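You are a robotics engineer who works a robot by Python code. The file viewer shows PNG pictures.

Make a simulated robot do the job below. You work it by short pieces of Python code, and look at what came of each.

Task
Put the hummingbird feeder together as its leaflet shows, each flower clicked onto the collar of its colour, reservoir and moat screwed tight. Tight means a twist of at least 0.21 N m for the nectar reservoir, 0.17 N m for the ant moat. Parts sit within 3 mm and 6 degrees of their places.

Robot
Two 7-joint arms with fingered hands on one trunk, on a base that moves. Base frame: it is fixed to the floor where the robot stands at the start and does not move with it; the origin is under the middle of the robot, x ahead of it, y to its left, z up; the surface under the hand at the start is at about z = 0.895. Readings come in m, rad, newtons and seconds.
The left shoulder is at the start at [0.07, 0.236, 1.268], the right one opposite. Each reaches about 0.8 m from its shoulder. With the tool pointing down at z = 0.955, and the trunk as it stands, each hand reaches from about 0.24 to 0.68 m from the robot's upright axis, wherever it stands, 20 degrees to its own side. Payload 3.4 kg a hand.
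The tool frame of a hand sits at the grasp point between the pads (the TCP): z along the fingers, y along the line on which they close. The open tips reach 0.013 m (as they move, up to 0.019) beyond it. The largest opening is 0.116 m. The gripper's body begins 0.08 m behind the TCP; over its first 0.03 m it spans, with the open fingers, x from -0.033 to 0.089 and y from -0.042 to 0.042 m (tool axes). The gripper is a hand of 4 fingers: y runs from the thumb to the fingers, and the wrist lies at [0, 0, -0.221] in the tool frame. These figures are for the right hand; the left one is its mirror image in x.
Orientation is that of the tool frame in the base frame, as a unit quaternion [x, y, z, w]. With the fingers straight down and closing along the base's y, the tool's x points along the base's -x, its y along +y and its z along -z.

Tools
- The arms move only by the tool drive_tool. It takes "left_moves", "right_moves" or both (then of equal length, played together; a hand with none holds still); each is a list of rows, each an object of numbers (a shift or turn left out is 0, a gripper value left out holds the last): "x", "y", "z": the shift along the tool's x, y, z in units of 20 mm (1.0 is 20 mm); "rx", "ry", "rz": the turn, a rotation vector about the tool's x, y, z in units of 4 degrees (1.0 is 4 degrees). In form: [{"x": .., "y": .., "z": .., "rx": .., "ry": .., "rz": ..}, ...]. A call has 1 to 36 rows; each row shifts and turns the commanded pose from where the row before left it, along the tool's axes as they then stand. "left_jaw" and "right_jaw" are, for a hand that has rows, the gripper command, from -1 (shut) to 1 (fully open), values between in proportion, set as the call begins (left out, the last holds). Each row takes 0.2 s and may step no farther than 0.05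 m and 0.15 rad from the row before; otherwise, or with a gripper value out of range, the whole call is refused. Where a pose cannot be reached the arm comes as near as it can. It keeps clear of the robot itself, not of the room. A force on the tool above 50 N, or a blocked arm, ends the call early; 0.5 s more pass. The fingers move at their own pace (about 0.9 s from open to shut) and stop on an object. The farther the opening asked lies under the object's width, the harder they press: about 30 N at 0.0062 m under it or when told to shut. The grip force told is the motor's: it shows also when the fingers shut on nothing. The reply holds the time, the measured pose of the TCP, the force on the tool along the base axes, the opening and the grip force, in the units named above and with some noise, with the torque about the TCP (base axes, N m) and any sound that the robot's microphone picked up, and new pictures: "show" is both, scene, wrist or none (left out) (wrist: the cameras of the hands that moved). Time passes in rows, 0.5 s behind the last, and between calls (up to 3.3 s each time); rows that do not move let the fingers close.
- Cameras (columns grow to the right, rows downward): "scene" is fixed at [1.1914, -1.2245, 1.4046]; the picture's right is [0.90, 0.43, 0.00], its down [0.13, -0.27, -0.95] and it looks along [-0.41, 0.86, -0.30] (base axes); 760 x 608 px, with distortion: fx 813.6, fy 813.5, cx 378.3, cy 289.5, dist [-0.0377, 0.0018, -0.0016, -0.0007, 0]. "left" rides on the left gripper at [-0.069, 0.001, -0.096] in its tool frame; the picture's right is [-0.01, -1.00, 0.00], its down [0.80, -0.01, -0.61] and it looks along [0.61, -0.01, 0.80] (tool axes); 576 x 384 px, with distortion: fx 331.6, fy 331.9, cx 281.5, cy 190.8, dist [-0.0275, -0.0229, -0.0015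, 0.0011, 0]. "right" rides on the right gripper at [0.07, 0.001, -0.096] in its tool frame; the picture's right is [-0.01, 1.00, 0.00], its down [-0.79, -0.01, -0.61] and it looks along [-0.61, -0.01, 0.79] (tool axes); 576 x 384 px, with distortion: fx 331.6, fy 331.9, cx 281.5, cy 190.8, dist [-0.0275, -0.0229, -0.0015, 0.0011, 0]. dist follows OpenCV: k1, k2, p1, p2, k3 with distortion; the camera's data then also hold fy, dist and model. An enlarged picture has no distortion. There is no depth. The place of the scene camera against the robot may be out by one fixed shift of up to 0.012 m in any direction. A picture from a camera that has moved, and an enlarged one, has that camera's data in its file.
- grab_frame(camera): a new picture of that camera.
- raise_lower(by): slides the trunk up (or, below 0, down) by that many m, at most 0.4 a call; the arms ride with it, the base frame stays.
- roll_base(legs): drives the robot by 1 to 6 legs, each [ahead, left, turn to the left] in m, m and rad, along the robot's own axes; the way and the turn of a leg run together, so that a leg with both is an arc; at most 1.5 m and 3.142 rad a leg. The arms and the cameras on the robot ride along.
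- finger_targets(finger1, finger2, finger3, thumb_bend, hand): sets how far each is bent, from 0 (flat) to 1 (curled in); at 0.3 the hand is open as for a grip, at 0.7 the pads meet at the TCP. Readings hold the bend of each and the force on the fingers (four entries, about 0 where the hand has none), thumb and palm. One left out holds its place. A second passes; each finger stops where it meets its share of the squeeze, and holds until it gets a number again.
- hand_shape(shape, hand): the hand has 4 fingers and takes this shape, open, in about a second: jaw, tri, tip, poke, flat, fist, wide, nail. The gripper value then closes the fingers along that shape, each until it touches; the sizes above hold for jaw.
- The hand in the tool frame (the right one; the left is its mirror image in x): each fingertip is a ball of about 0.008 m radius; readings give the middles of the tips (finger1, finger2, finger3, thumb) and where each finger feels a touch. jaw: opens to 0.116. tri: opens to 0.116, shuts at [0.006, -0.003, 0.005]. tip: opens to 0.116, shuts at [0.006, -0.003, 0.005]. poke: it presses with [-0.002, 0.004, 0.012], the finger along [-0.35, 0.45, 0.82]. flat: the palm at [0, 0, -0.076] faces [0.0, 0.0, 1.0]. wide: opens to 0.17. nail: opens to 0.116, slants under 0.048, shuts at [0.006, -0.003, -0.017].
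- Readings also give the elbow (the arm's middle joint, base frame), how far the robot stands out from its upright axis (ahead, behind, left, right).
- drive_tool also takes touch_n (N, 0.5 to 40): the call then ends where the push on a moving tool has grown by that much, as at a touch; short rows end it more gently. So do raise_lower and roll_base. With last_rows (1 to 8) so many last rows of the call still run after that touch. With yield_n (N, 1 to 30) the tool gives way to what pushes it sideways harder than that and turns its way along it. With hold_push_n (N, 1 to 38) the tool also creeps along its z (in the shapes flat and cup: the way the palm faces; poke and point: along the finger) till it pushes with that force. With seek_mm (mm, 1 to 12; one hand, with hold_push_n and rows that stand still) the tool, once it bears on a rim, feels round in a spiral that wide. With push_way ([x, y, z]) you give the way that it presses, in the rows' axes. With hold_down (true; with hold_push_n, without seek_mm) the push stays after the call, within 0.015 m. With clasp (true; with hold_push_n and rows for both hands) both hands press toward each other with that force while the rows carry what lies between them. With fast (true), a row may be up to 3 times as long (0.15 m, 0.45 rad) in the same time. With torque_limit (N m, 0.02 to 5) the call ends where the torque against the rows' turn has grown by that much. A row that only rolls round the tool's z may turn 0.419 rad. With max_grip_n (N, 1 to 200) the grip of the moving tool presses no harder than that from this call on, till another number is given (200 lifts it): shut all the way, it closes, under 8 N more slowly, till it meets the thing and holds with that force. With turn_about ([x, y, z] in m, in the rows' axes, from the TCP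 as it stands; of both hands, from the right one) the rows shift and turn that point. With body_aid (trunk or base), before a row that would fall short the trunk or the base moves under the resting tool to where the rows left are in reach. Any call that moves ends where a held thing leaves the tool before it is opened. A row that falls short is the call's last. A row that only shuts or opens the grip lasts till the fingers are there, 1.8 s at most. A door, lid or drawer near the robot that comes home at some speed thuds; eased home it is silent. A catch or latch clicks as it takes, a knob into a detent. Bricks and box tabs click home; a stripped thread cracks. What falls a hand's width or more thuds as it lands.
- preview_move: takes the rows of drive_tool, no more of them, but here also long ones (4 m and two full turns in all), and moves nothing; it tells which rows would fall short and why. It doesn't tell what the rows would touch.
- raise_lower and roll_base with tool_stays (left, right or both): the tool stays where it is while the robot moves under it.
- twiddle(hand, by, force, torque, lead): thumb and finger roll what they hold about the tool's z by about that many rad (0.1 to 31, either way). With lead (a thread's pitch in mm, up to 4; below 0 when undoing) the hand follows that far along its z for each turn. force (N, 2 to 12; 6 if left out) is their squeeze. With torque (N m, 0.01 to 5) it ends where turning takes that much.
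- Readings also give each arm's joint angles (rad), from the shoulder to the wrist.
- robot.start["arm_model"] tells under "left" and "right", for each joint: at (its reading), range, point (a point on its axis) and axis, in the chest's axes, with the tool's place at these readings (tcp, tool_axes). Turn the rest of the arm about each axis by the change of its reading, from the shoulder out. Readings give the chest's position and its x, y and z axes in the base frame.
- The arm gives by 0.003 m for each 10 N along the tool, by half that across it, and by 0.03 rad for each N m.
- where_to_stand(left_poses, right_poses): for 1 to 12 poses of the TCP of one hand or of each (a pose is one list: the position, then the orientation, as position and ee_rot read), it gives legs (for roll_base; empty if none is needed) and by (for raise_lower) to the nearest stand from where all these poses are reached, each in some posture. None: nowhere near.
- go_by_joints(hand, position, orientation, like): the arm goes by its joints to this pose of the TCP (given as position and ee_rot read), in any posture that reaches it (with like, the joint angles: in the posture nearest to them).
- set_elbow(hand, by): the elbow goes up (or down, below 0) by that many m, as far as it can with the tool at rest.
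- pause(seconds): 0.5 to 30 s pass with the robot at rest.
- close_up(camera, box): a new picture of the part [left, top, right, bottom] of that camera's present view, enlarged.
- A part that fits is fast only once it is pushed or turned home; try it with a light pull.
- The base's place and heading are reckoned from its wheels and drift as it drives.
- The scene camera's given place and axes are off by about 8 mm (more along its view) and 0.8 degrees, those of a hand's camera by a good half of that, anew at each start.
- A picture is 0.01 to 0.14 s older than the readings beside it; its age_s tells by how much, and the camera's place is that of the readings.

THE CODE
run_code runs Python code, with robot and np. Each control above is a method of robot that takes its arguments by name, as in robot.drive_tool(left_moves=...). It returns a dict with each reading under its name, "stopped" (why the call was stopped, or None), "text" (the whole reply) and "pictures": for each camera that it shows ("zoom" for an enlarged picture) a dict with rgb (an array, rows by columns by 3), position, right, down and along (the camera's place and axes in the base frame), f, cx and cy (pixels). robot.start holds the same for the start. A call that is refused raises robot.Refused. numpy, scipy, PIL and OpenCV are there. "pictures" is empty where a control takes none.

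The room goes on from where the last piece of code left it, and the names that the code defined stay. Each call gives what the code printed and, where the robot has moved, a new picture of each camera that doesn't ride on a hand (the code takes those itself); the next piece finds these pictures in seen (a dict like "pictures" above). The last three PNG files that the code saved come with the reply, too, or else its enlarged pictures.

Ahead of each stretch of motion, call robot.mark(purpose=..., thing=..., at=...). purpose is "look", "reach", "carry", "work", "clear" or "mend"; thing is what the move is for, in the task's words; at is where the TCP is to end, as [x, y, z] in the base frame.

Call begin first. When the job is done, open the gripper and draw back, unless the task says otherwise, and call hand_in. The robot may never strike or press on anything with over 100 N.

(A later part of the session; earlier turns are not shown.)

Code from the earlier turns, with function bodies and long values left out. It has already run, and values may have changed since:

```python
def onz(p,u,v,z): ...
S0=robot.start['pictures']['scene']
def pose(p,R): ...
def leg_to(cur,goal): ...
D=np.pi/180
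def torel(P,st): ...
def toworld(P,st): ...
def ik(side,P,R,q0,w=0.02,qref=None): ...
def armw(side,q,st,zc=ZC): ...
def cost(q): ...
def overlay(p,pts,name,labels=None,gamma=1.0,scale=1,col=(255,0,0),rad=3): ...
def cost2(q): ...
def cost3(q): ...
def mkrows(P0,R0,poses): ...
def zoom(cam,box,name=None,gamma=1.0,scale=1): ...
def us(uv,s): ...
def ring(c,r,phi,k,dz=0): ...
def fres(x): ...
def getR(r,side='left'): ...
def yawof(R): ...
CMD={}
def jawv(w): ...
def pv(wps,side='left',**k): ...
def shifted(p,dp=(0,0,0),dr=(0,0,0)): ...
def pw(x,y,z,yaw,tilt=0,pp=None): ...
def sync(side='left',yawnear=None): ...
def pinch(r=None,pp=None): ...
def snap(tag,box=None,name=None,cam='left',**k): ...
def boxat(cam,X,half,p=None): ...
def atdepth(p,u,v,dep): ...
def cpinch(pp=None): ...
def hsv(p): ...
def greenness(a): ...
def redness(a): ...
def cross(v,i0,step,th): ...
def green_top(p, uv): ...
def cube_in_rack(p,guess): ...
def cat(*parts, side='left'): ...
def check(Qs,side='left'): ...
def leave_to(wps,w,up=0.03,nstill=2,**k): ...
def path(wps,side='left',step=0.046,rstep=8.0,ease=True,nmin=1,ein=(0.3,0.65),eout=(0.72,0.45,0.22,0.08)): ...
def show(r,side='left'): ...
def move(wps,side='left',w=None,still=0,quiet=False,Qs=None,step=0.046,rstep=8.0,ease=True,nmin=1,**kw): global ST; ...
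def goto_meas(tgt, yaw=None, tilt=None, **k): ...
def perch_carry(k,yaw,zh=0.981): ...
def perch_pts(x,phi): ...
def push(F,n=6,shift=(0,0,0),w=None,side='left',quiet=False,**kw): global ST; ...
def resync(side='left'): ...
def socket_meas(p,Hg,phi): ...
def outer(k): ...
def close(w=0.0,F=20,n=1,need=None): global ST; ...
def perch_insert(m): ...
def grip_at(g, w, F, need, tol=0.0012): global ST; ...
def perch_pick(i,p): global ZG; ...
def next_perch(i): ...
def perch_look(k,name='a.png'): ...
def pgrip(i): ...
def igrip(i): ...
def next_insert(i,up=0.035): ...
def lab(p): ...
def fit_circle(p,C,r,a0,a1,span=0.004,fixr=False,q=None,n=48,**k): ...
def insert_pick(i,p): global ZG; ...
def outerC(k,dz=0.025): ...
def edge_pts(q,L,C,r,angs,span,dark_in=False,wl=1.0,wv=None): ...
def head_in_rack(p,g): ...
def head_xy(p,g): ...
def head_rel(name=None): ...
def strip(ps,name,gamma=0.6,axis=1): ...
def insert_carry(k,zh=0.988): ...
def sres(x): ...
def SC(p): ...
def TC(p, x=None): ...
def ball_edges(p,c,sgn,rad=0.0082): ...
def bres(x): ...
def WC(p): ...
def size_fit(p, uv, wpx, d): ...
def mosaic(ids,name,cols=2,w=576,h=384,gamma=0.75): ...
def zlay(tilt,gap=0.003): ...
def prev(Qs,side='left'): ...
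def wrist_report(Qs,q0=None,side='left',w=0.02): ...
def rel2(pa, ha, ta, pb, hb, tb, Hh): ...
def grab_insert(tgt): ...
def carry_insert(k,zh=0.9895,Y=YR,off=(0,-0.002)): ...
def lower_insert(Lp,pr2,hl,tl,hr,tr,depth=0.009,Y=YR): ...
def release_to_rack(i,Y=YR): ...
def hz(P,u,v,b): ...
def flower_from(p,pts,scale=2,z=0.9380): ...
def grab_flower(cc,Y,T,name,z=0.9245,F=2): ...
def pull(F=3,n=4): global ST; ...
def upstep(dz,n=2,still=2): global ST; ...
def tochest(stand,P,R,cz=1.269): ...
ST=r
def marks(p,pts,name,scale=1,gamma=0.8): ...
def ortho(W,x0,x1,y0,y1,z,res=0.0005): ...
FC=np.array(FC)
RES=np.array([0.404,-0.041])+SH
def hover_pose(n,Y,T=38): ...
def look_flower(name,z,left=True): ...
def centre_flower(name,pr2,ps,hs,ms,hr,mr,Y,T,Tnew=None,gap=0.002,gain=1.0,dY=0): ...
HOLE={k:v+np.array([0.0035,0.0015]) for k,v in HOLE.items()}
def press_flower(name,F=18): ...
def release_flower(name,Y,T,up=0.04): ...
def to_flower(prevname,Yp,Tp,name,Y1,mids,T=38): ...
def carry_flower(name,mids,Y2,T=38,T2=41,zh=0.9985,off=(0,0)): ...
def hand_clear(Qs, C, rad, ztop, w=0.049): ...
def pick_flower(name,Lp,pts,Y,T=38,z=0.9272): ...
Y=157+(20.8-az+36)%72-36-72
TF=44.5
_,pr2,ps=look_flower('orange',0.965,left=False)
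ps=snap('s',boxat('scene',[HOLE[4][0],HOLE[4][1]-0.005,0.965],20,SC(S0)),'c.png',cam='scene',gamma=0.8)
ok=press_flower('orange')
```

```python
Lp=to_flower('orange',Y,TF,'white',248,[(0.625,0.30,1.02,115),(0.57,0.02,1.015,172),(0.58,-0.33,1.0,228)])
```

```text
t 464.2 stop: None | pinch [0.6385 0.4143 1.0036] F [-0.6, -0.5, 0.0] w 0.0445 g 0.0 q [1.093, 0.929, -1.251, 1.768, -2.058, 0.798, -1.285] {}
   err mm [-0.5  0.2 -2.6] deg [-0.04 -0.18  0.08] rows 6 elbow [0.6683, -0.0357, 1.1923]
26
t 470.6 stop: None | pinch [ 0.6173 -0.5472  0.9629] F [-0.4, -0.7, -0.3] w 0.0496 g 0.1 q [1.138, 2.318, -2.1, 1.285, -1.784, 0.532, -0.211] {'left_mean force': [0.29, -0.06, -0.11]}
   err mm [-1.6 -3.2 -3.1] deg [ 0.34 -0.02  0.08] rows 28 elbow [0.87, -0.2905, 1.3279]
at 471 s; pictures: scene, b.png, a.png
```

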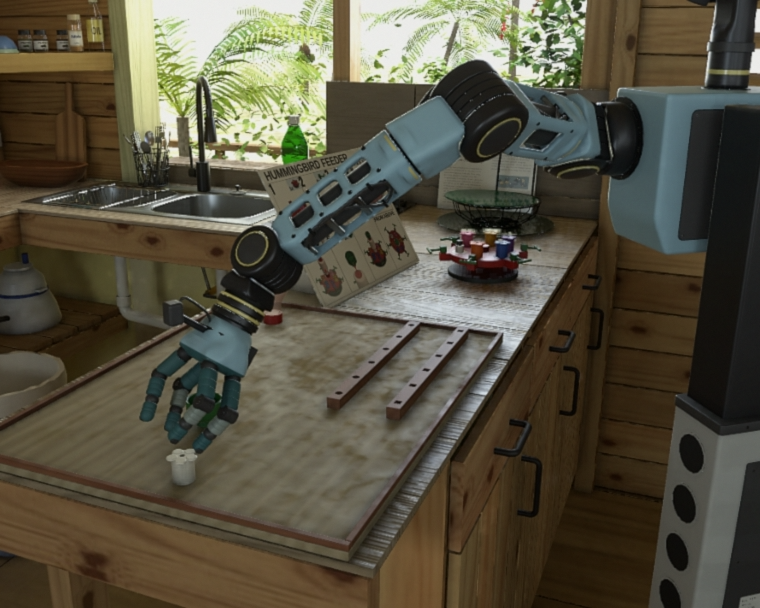

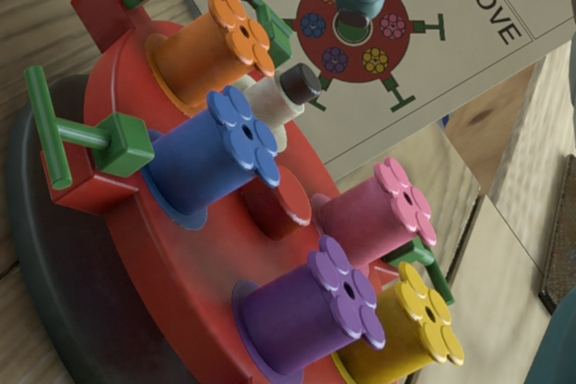

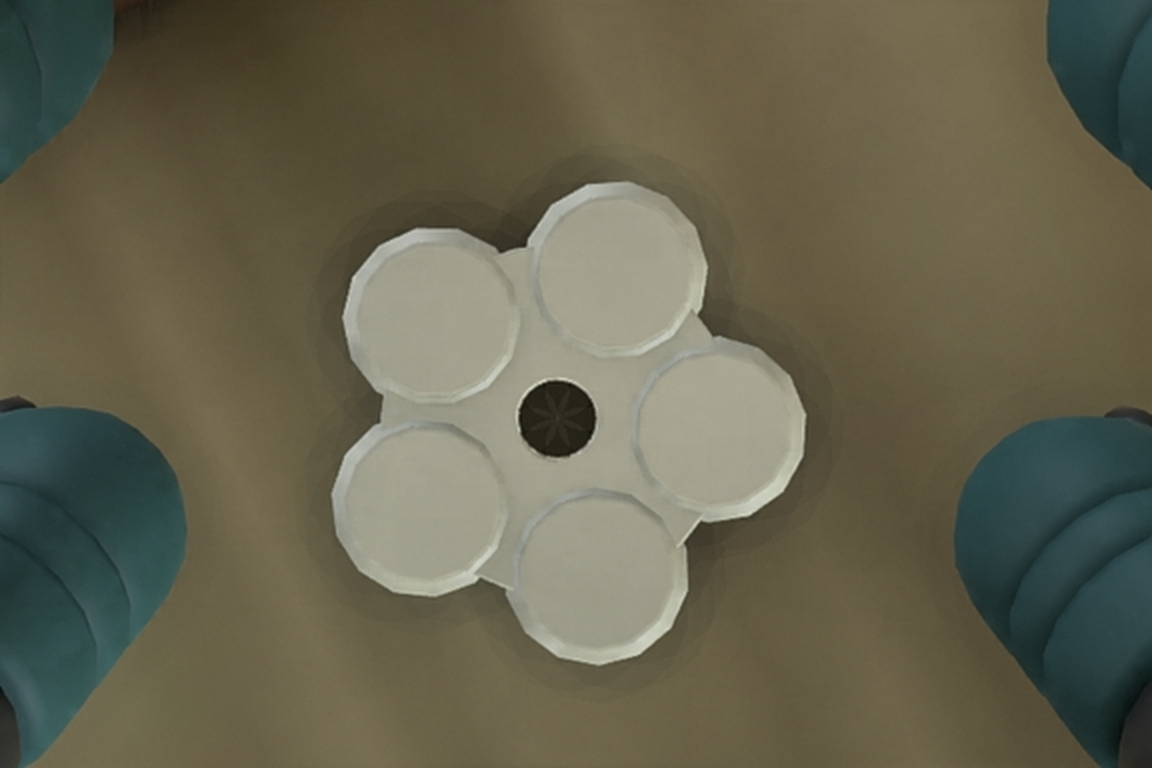

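```python
ok,cc,az=pick_flower('white',Lp,[(618,269),(718,428),(599,576),(420,509),(432,315)],248); print(ok)
p=snap('fl grip',[190,170,370,290],'d.png')
Y=248+(20.8-az+36)%72-36-144; print(Y)
if ok and 108<Y<122: Lp,pr2,ps=carry_flower('white',[(0.618,-0.45,0.985,238),(0.575,-0.02,1.0,175),(0.60,0.28,1.018,124)],Y,zh=1.0,off=(0,0)); TF=41
```

```text
flower [ 0.6163 -0.5531  0.94  ] az 11.2 r 0.01222
t 472.0 stop: None | pinch [ 0.6163 -0.5533  0.9255] F [0.2, -1.3, 0.6] w 0.0496 g 0.0 q [1.241, 2.232, -2.246, 1.175, -1.787, 0.468, -0.187] {}
   err mm [-0.6 -1.5 -3.9] deg [0.19 0.   0.09] rows 6 elbow [0.8571, -0.2915, 1.302]
off centre mm [-0.0083 -0.2033]
t 474.6 stop: None | pinch [ 0.6164 -0.5531  0.9256] F [0.0, -0.1, 0.1] w 0.0032 g 1.3 q [1.241, 2.232, -2.244, 1.175, -1.785, 0.468, -0.188] {'left_mean force': [-0.04, 0.16, 0.17]}
   tips [[-0.019, 0.0065, 0.0043], [0.0185, 0.0176, 0.0052], [0.019, -0.0213, 0.0047], [-0.0187, -0.0061, 0.0049]] [0.1, 1.5, 1.5, 0.0, 0.0, 0.0]
0.038900000000000004
True
113.64392339447306
33
t 482.6 stop: None | pinch [0.5852 0.4583 0.9979] F [0.2, 0.4, 0.3] w 0.0038 g 1.6 q [1.072, 0.661, -1.115, 1.452, -2.264, 0.988, -1.124] {'left_mean force': [0.14, 0.01, -0.02]}
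   err mm [-1.7  0.1 -2.1] deg [-0.05  0.01  0.07] rows 36 elbow [0.6831, 0.0309, 1.1722]
[0.0, 1.2, 1.2, 0.0, 0.0, 0.0]
at 483 s; pictures: scene, a.png, b.png, c.png
```

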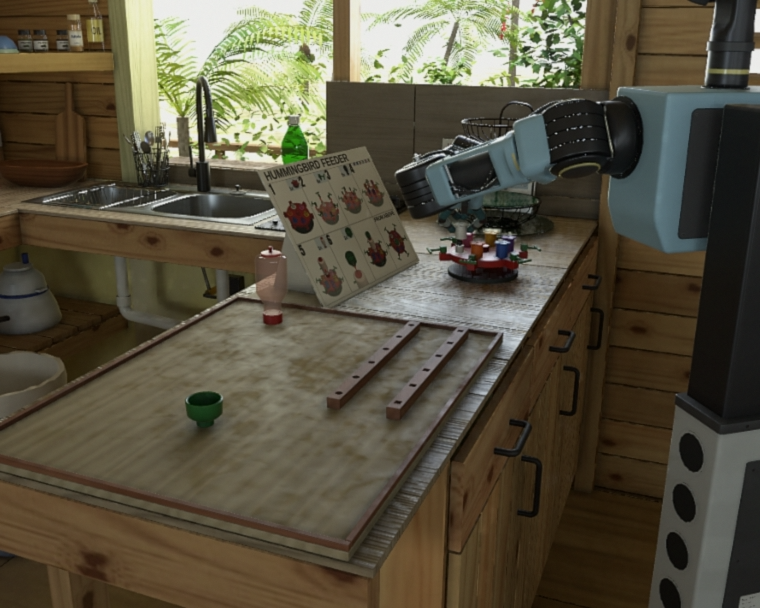

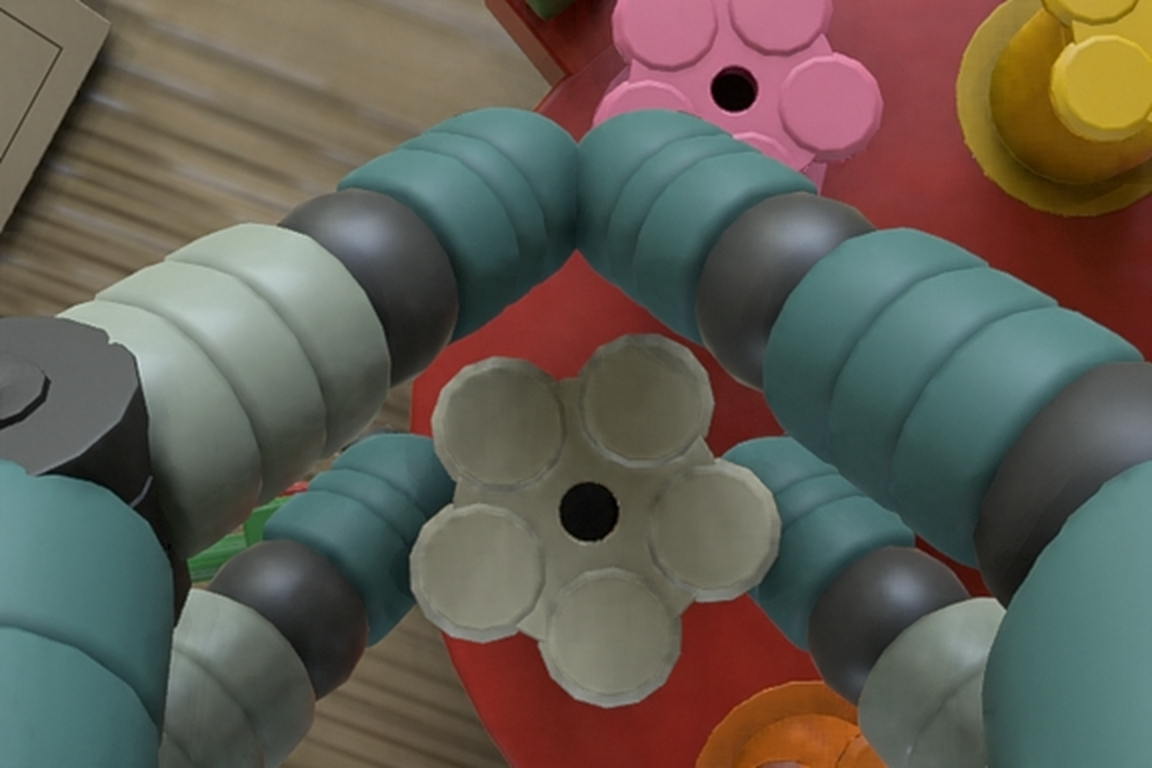

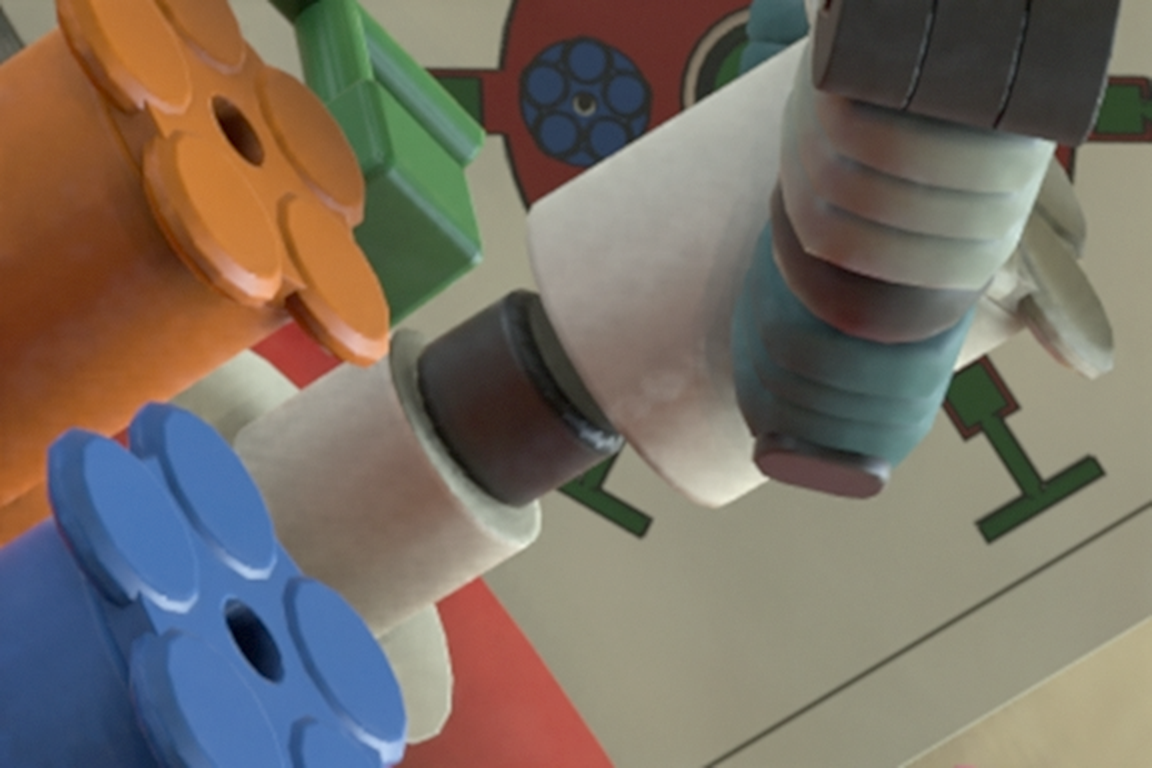

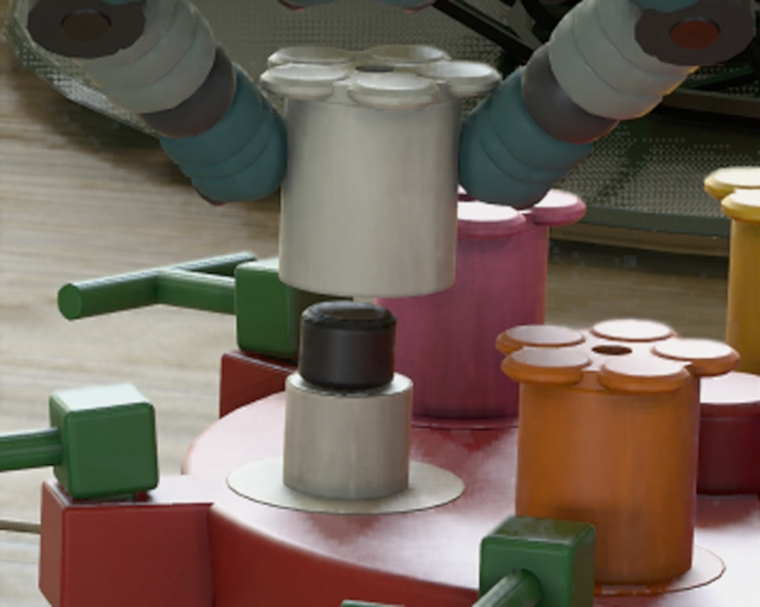

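```python
d=centre_flower('white',pr2,ps,(349,383),(367,279),(465,436.5),(621,359.5),Y,41)
_,pr2,ps=look_flower('white',0.965,left=False)
```

```text
mouth-collar [ 1.9469  1.486  15.628 ]
t 483.9 stop: None | pinch [0.5826 0.4572 0.9842] F [-0.3, -0.5, -0.4] w 0.0038 g 1.7 q [1.051, 0.661, -1.122, 1.433, -2.271, 0.955, -1.131] {}
   err mm [-1.5  0.4 -1.1] deg [-0.05  0.01  0.07] rows 6 elbow [0.6828, 0.0299, 1.1671]
[0.0, 1.2, 1.2, 0.0, 0.0, 0.0]
at 484 s; pictures: scene, b.png, c.png
```

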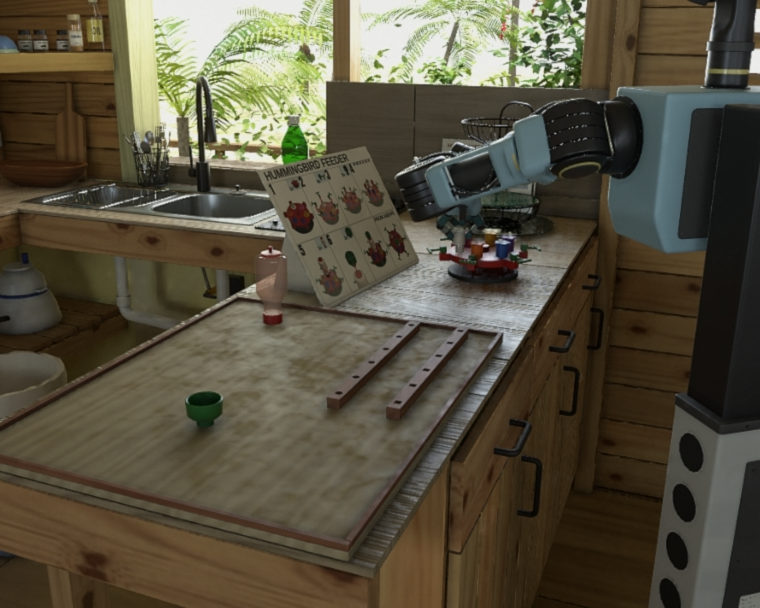

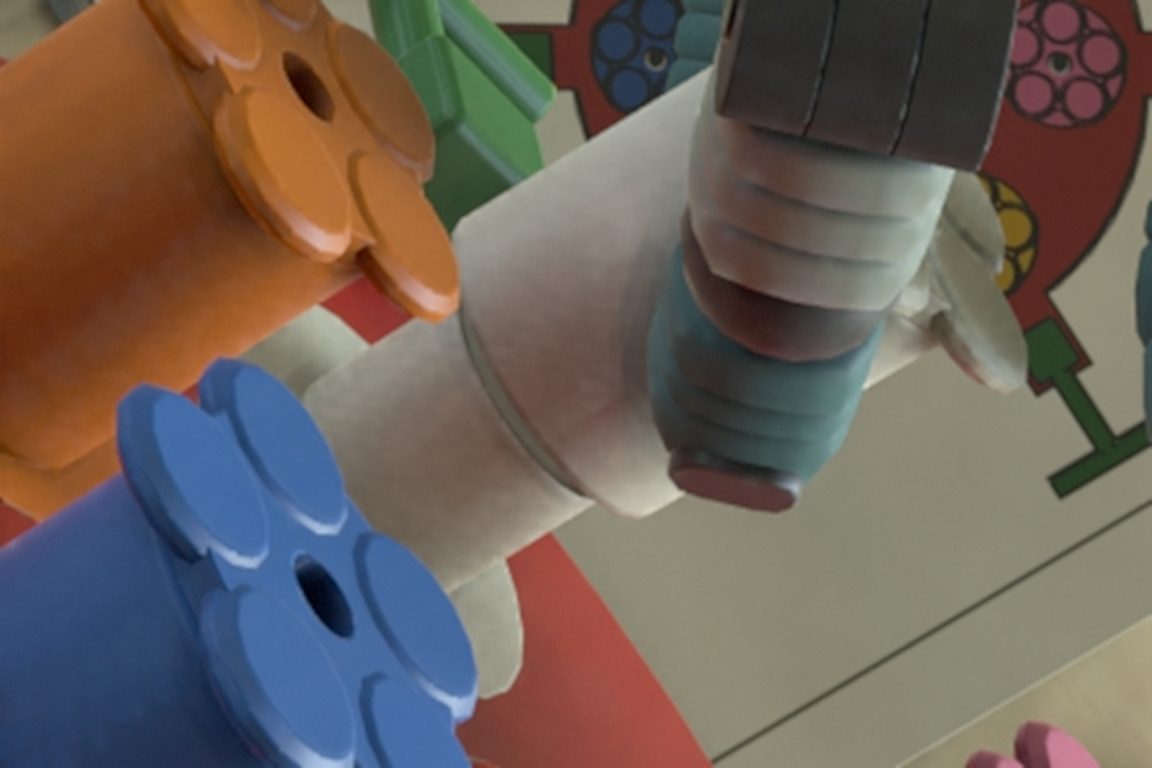

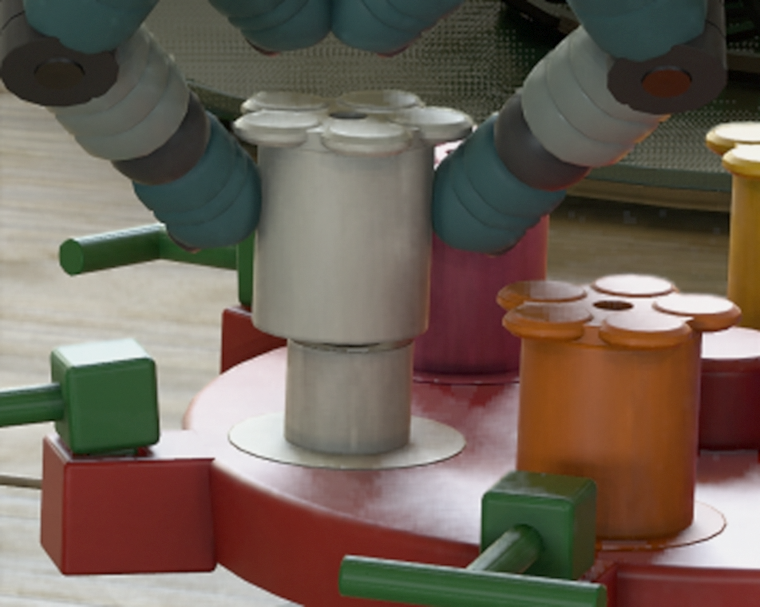

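```python
d=centre_flower('white',pr2,ps,(350.5,338),(340.5,324),(536,392),(545,373.5),Y,TF,gap=-0.009,gain=1.2)
pr=snap('r',boxat('right',[*HOLE[3],0.963],34),'b.png',cam='right',gamma=0.75)
ps=snap('s',boxat('scene',[HOLE[3][0],HOLE[3][1]-0.005,0.965],20,SC(S0)),'c.png',cam='scene',gamma=0.8)
```

```text
mouth-collar [-1.2254 -0.7503  1.6417]
t 485.1 stop: None | pinch [0.5848 0.4577 0.9733] F [-0.4, -0.1, 0.1] w 0.0038 g 1.4 q [1.037, 0.649, -1.129, 1.419, -2.288, 0.934, -1.124] {}
   err mm [-0.  -0.2 -0.8] deg [-0.05  0.01  0.07] rows 5 elbow [0.681, 0.0346, 1.1622]
[0.0, 1.1, 1.1, 0.0, 0.0, 0.0]
at 485 s; pictures: scene, b.png, c.png
```

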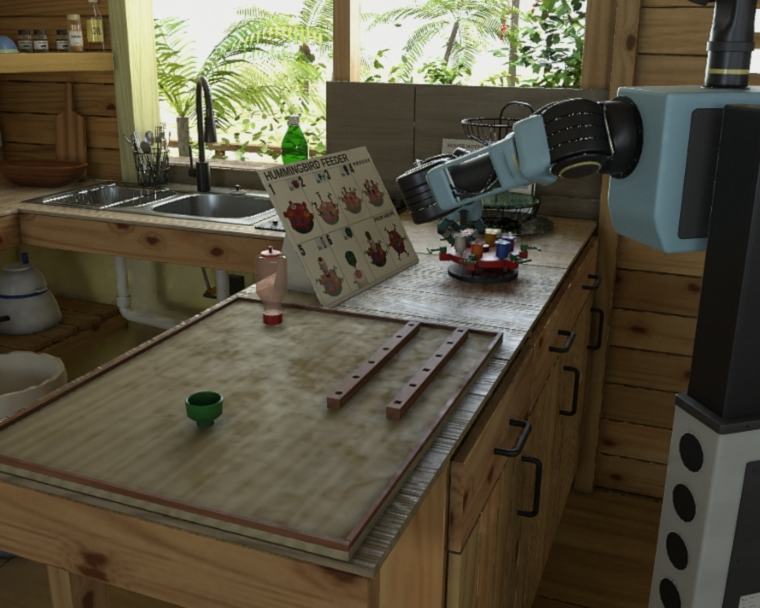

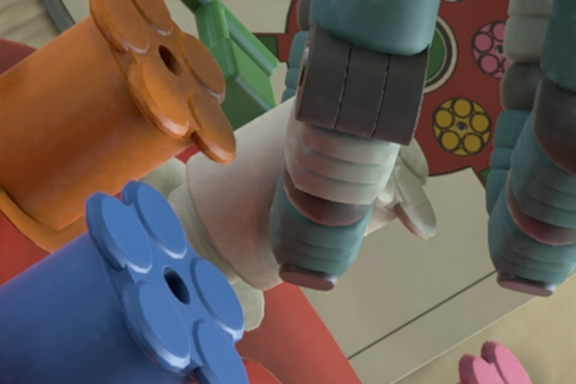

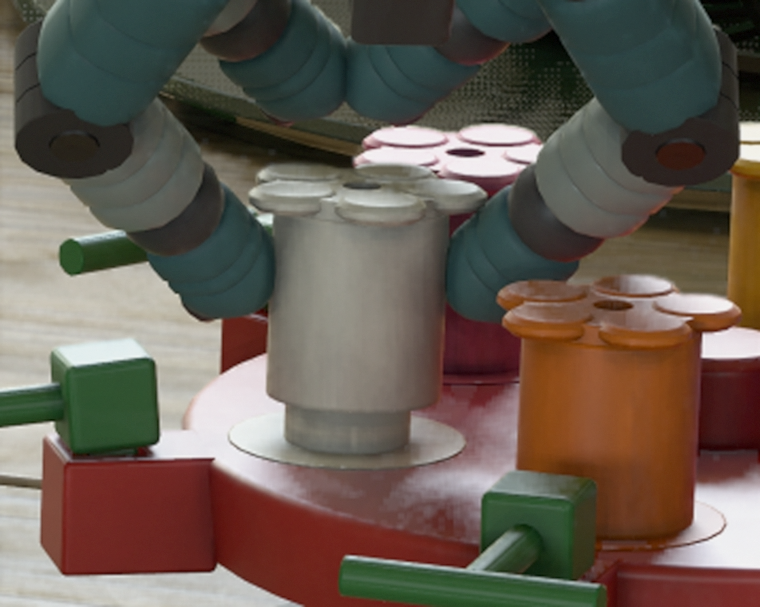

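```python
ok=press_flower('white'); print(ok, ST['left_finger forces'])
```

```text
t 485.8 stop: None | pinch [0.5847 0.4578 0.9732] F [0.0, 0.5, 0.1] w 0.0045 g 21.6 q [1.037, 0.649, -1.131, 1.419, -2.288, 0.934, -1.124] {'left_mean force': [-0.18, 0.09, -0.42]}
   tips [[-0.0188, 0.0051, 0.0045], [0.0182, 0.0161, 0.0033], [0.0192, -0.019, 0.0048], [-0.0192, -0.0032, 0.0041]] [0.1, 19.3, 19.0, 0.0, 0.1, 0.0]
t 487.4 stop: None | pinch [0.585  0.4584 0.9636] F [-1.5, 1.0, 17.6] w 0.0045 g 22.6 q [1.021, 0.639, -1.136, 1.391, -2.297, 0.902, -1.131] {'left_mean force': [-1.34, 0.43, 10.85], 'heard': 'snap'}
   moved mm [ 0.3  0.6 -9.6]
dz 8.5 z 0.9653 F [-1.7, -0.2, 3.8] [-1.82, -0.69, 3.55] None None
dz 2.6 z 0.9658 F [-1.4, -1.8, -1.7] [-0.94, -1.13, -1.19] None None
True [0.0, 21.2, 19.7, 0.0, 0.1, 0.0]
at 489 s; pictures: scene, b.png, c.png
```

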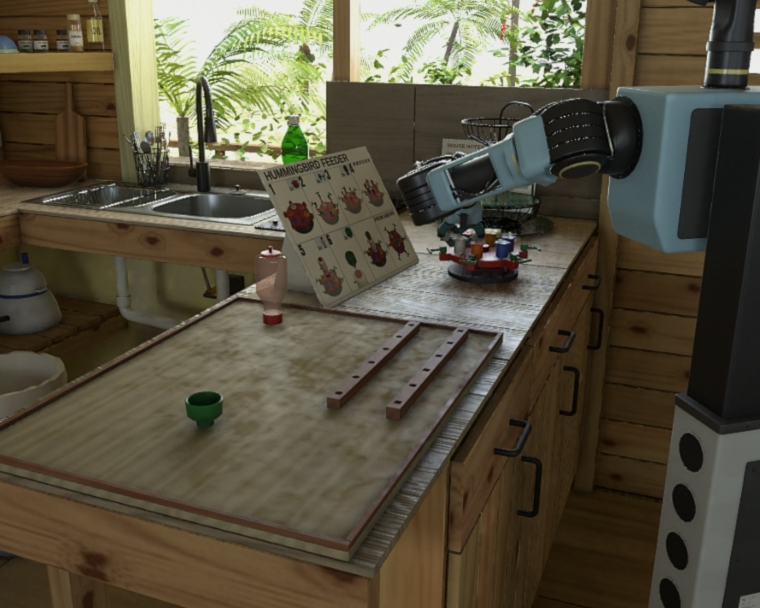

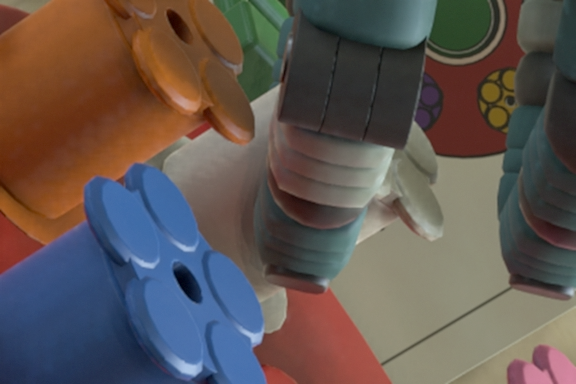

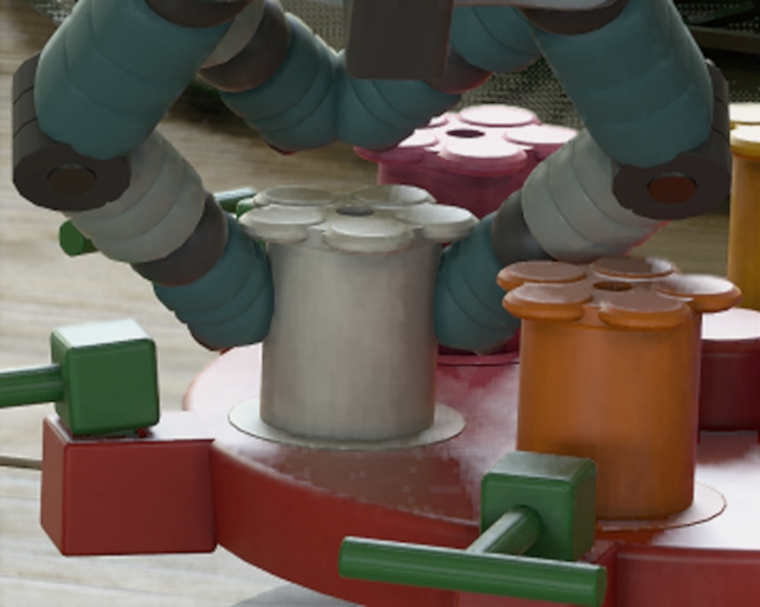

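```python
release_flower('white',Y,TF,0.04)
snap('r',boxat('right',[FC[0],FC[1],0.955],80),'b.png',cam='right',gamma=0.8)
CMD['left']['P']=CMD['left']['P']+np.array([0,0,-0.002])
CEN=np.array([0,0,0.005]); PP=CEN
RES=RES+np.array([0.002,0.0])
for Yp,mid in [(255,[(0.595,0.27,1.06,145,28),(0.54,0.04,1.10,212,7)]),(230,[(0.595,0.27,1.06,140,28),(0.54,0.04,1.10,195,7)])]:
    wps=[pw(*m) for m in mid]+[pw(*RES,1.082,Yp,0)]
    Qs=path(wps); print(len(Qs),prev(Qs).split('\n')[0][:200], (hand_clear(Qs,RES,0.02,1.052,0.075)*1000).round()[-8:])
    print('   down',prev(path(wps+[pw(*RES,1.010,Yp,0)])).split('\n')[0][:200])
```

```text
t 491.7 stop: None | pinch [0.5914 0.4411 1.0029] F [0.5, 0.5, 0.1] w 0.0436 g 0.0 q [1.052, 0.73, -1.107, 1.553, -2.265, 1.007, -1.091] {}
   err mm [-0.6 -0.2 -2.9] deg [-0.14  0.07  0.11] rows 6 elbow [0.6768, 0.0149, 1.1702]
23 every row is in reach [89. 63. 40. 29. 26. 29. 32. 33.]
   down every row is in reach
20 every row is in reach [110.  96.  65.  38.  29.  29.  32.  33.]
   down every row is in reach
at 492 s; pictures: scene, b.png
```

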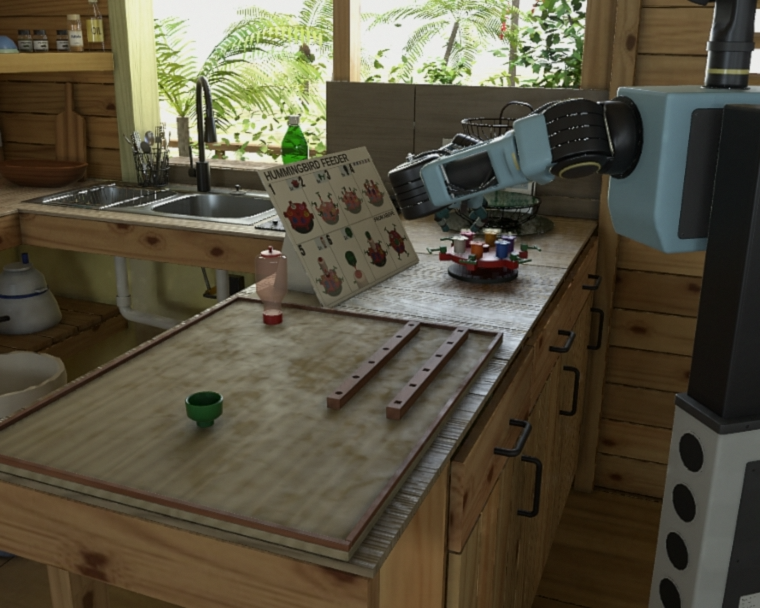

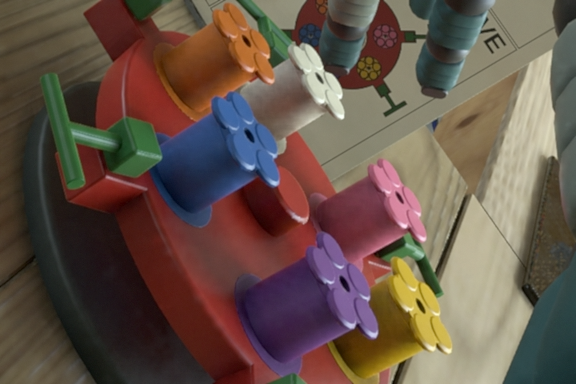

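```python
wps=[pw(0.595,0.27,1.06,145,28),pw(0.54,0.04,1.10,215,7),pw(*RES,1.075,265,0)]
Qs=path(wps); check(Qs); print((hand_clear(Qs,RES,0.02,1.052,0.07)*1000).round()[-8:])
robot.mark(purpose='reach',thing='nectar reservoir',at=[float(v) for v in Qs[-1][:3]])
r=move(None,Qs=Qs,still=2,w=0.072)
Lp=snap('res hover',[130,30,430,230],'a.png',scale=2)
ps=snap('s',boxat('scene',[RES[0],RES[1]-0.005,1.04],55,SC(S0)),'c.png',cam='scene')
```

```text
[70. 47. 30. 24. 20. 22. 25. 26.]
t 497.8 stop: None | pinch [ 0.4069 -0.0354  1.0737] F [-0.5, 0.0, 0.1] w 0.0729 g 0.1 q [1.021, 1.396, -0.777, 1.096, -1.77, 1.751, 0.401] {'left_mean force': [0.11, -0.08, 0.13]}
   err mm [-0.1  0.1 -1.3] deg [-0.08 -0.08 -0.11] rows 26 elbow [0.6879, -0.1529, 1.2544]
at 498 s; pictures: scene, a.png, c.png
```

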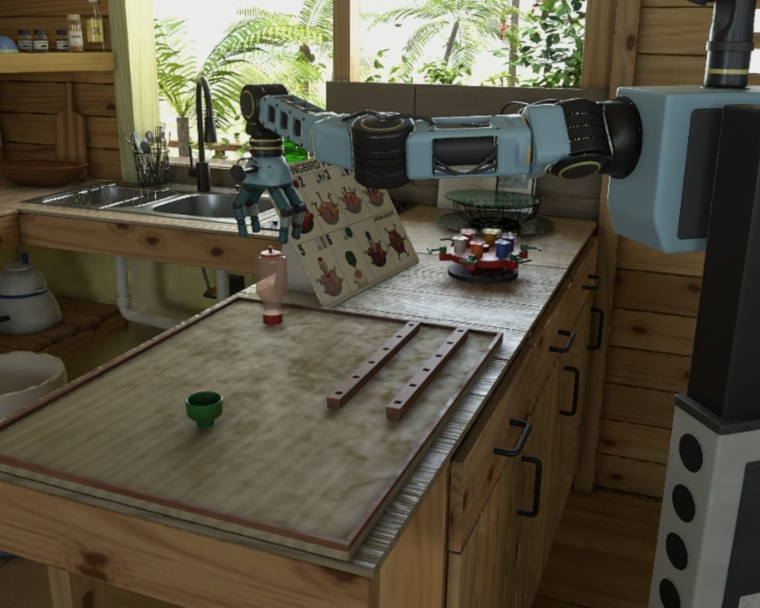

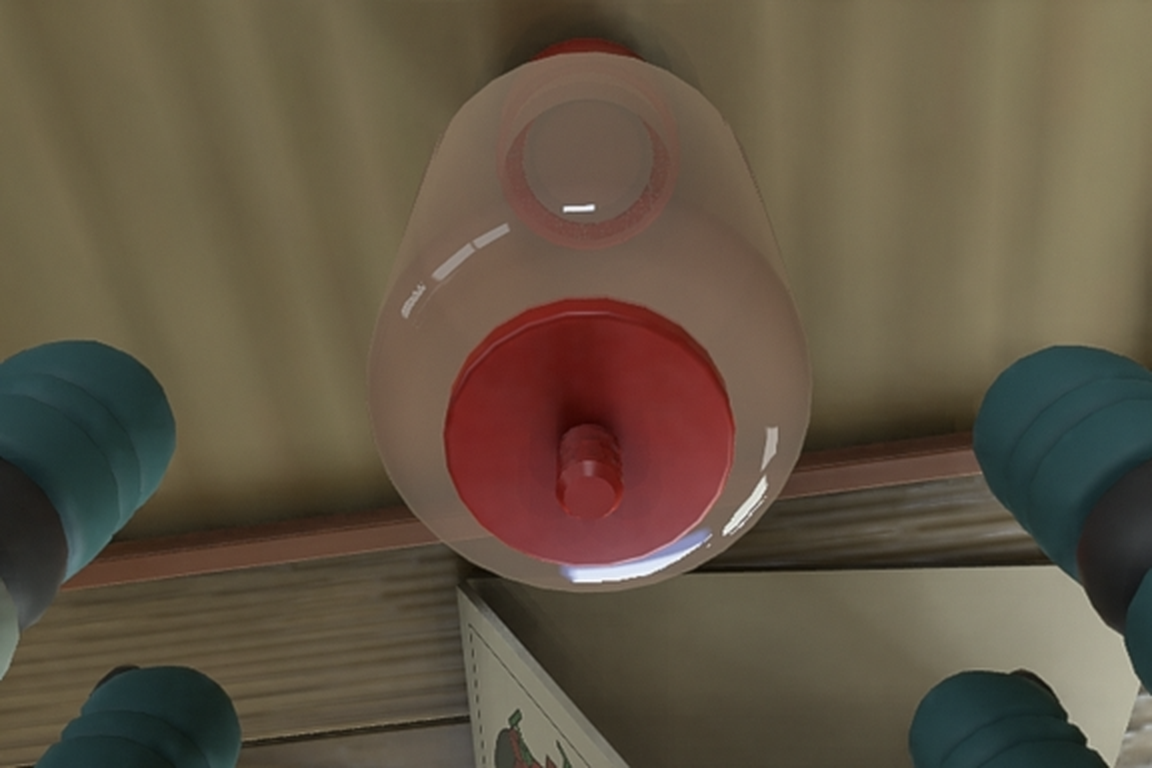

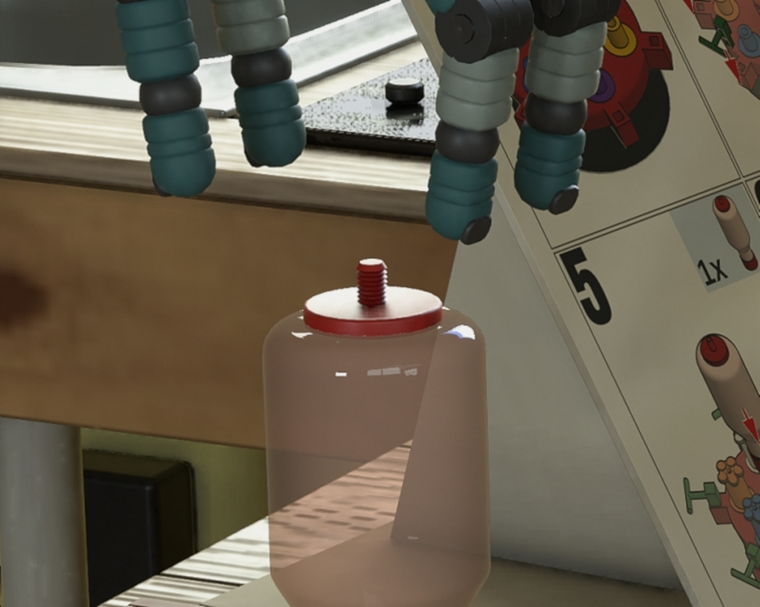

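```python
W=WC(Lp)
for nm,uv,zs in [('cap',(590,438),(1.037,1.0395,1.042)),('stud',(590,494),(1.0485,1.051,1.0535)),('neck',(588,162),(0.9233,0.9258))]:
    for z in zs: print(nm,z,onz(W,*us(uv,2),z))
print('cap dia',np.linalg.norm(onz(W,*us((444,438),2),1.039)-onz(W,*us((735,438),2),1.039)),'bore',np.linalg.norm(onz(W,*us((524,160),2),0.9258)-onz(W,*us((653,160),2),0.9258)),'ring',np.linalg.norm(onz(W,*us((498,160),2),0.9258)-onz(W,*us((679,160),2),0.9258)))
p=snap('stud',boxat('scene',[RES[0],RES[1]-0.005,1.045],12,SC(S0)),'a.png',cam='scene')
```

```text
cap 1.037 [ 0.4058 -0.0326  1.037 ]
cap 1.0395 [ 0.4056 -0.034   1.0395]
cap 1.042 [ 0.4055 -0.0355  1.042 ]
stud 1.0485 [ 0.4058 -0.0317  1.0485]
stud 1.051 [ 0.4057 -0.0333  1.051 ]
stud 1.0535 [ 0.4056 -0.0349  1.0535]
neck 0.9233 [ 0.4064 -0.0294  0.9233]
neck 0.9258 [ 0.4063 -0.0302  0.9258]
cap dia 0.03544811826491922 bore 0.02509869104476897 ring 0.03521599440992605
at 498 s; pictures: a.png
```

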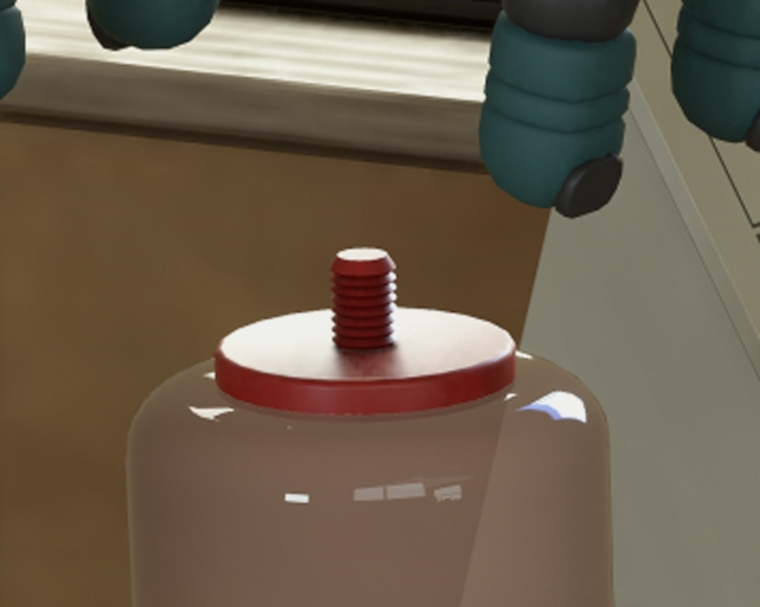

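```python
tgt=np.array([0.4058,-0.0325,1.009]); c0=cpinch(); c=tgt+np.array([0.4,0.4,0.7])*(c0-pinch())
Qs=path([pw(c[0],c[1],1.05,265,0),pw(*c,265,0)],step=0.016); check(Qs)
robot.mark(purpose='reach',thing='nectar reservoir',at=[float(v) for v in Qs[-1][:3]])
r=move(None,Qs=Qs,still=1,w=0.060)
p=snap('res pre',[100,60,460,300],'a.png')
r=close(0.03,6,n=1,need=3)
p=snap('res grip',[100,60,460,300],'b.png')
ps=snap('s',boxat('scene',[RES[0],RES[1]-0.005,0.98],75,SC(S0)),'c.png',cam='scene')
```

```text
t 499.8 stop: None | pinch [ 0.4057 -0.0323  1.009 ] F [0.0, 0.8, 0.3] w 0.0591 g 0.1 q [0.878, 1.388, -0.826, 1.089, -1.703, 1.571, 0.412] {}
   err mm [-0.1  0.2 -0.9] deg [-0.08 -0.08 -0.11] rows 9 elbow [0.6877, -0.1543, 1.2427]
t 500.7 stop: None | pinch [ 0.4056 -0.0323  1.0088] F [0.1, -0.2, 1.0] w 0.0416 g 6.2 q [0.878, 1.388, -0.826, 1.089, -1.703, 1.571, 0.412] {'left_mean force': [0.07, -0.02, 0.24]}
   tips [[-0.0188, 0.029, 0.0051], [0.0189, 0.0288, 0.0052], [0.0185, -0.0293, 0.0052], [-0.0191, -0.0287, 0.0047]] [4.2, 4.4, 4.1, 0.1, 4.3, 0.0]
at 501 s; pictures: scene, a.png, b.png, c.png
```

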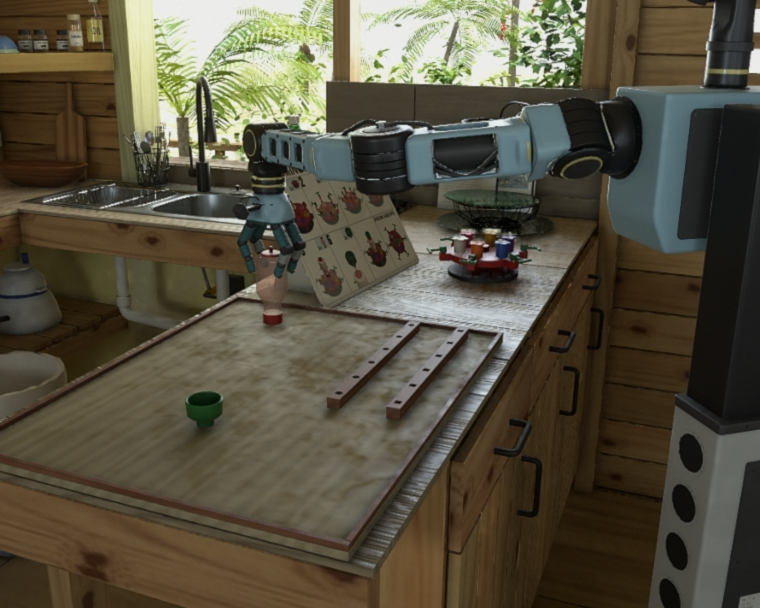

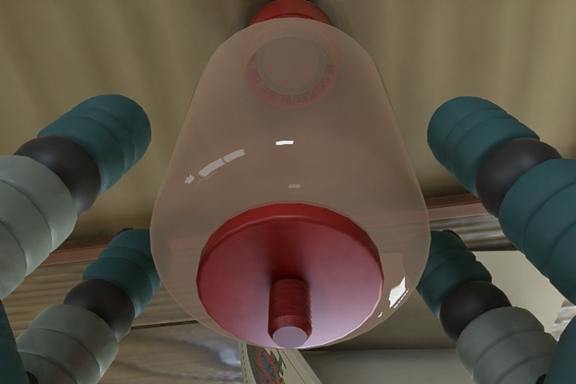

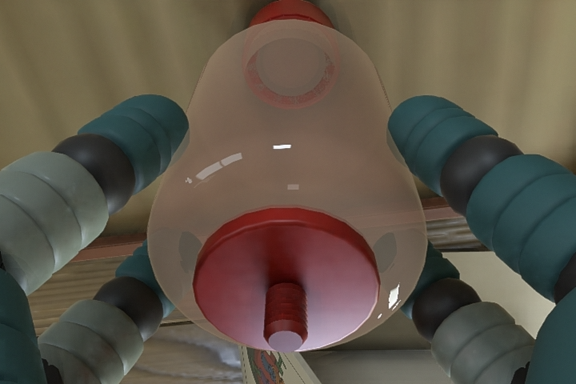

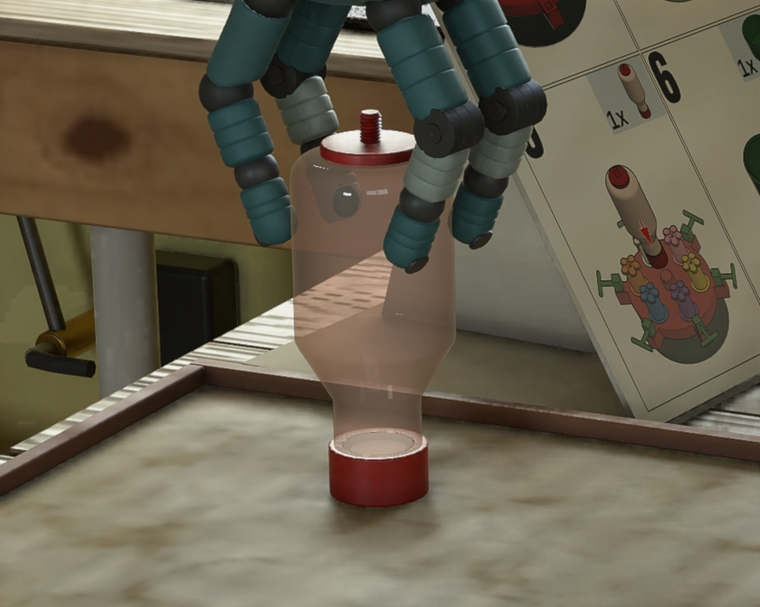

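```python
c=cpinch()
wps=[pw(c[0],c[1],c[2]+0.03,265,0),pw(0.47,-0.02,1.09,275,0),pw(0.58,0.17,1.11,315,0),pw(0.637,0.335,1.112,345,0)]
Qs=path(wps,step=0.034,rstep=7); print(len(Qs)); check(Qs)
robot.mark(purpose='carry',thing='nectar reservoir',at=[0.633,0.488,1.07])
r=move(None,Qs=Qs); print(r['left_finger forces'])
if r['stopped'] is None and min(np.array(r['left_finger forces'])[[0,1,2,4]])>1.5:
    leg=leg_to(tuple(ST['robot x, y, heading']),(1.149,0.202,132*D))
    r=robot.roll_base(legs=[leg]); ST=r; show(r); print(r['robot x, y, heading'],r['right_position'],r['left_finger forces'])
    sync('left',345)
p=snap('l',None,'a.png'); Lp=p
pr=snap('r',None,'b.png',cam='right')
```

```text
19
t 505.0 stop: None | pinch [0.6379 0.3373 1.1108] F [-0.6, -0.1, -0.1] w 0.0415 g 6.4 q [1.435, 0.684, -1.169, 1.468, -1.717, 1.871, 2.889] {}
   err mm [ 0.9  2.3 -1.2] deg [-0.1   0.13 -0.17] rows 19 elbow [0.6661, 0.0435, 1.2504]
[4.8, 4.7, 4.6, 0.0, 4.7, 0.1]
t 507.1 stop: None | pinch [0.6342 0.4549 1.1114] F [-1.2, 0.4, -0.8] w 0.0417 g 6.0 q [1.435, 0.684, -1.168, 1.466, -1.719, 1.871, 2.887] {}
[1.1507, 0.1972, 2.303] [0.9691, 0.5436, 1.1025] [4.5, 4.4, 5.0, 0.0, 4.1, 0.0]
at 507 s; pictures: scene, a.png, b.png
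```

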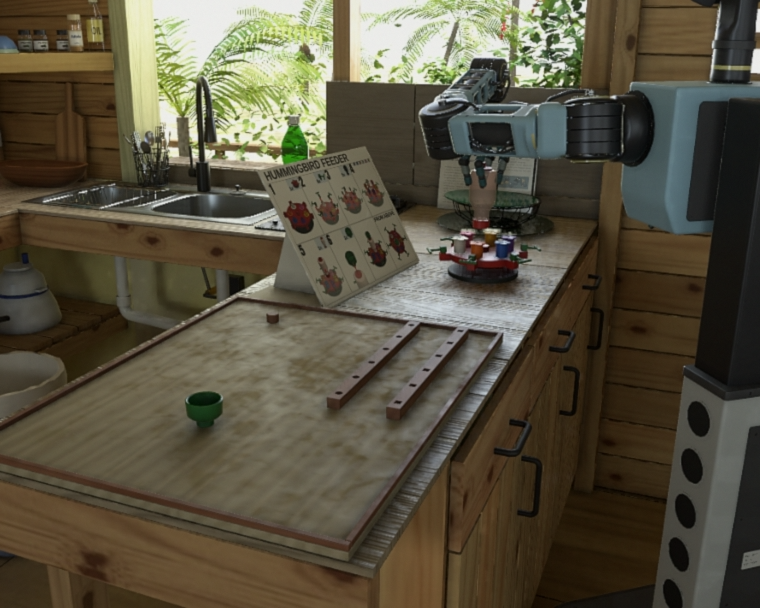

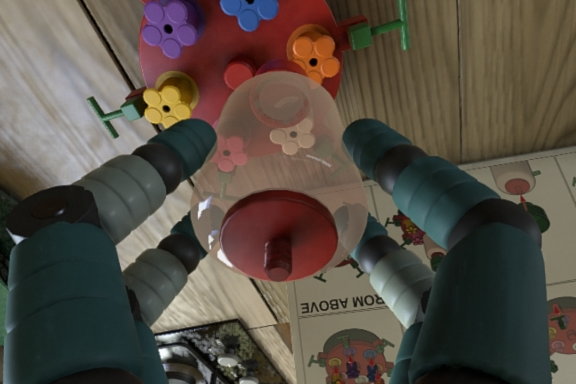

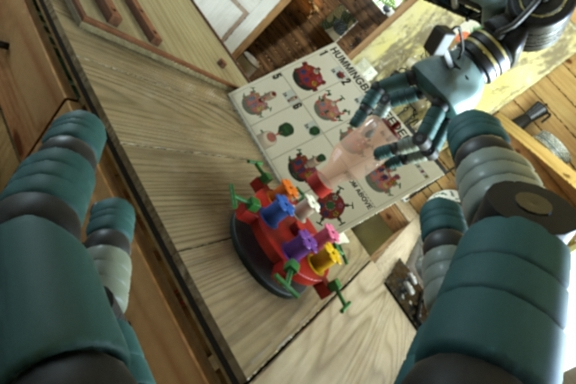

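```python
Lp=snap('res over',[130,0,370,160],'a.png',scale=2)
pr2=snap('r',boxat('right',[0.634,0.475,0.99],50),'b.png',cam='right',gamma=0.8,scale=2)
ps=snap('s',boxat('scene',[0.632,0.47,0.99],30,SC(S0)),'c.png',cam='scene',gamma=0.8)
```

```text
at 507 s; pictures: a.png, b.png, c.png
```

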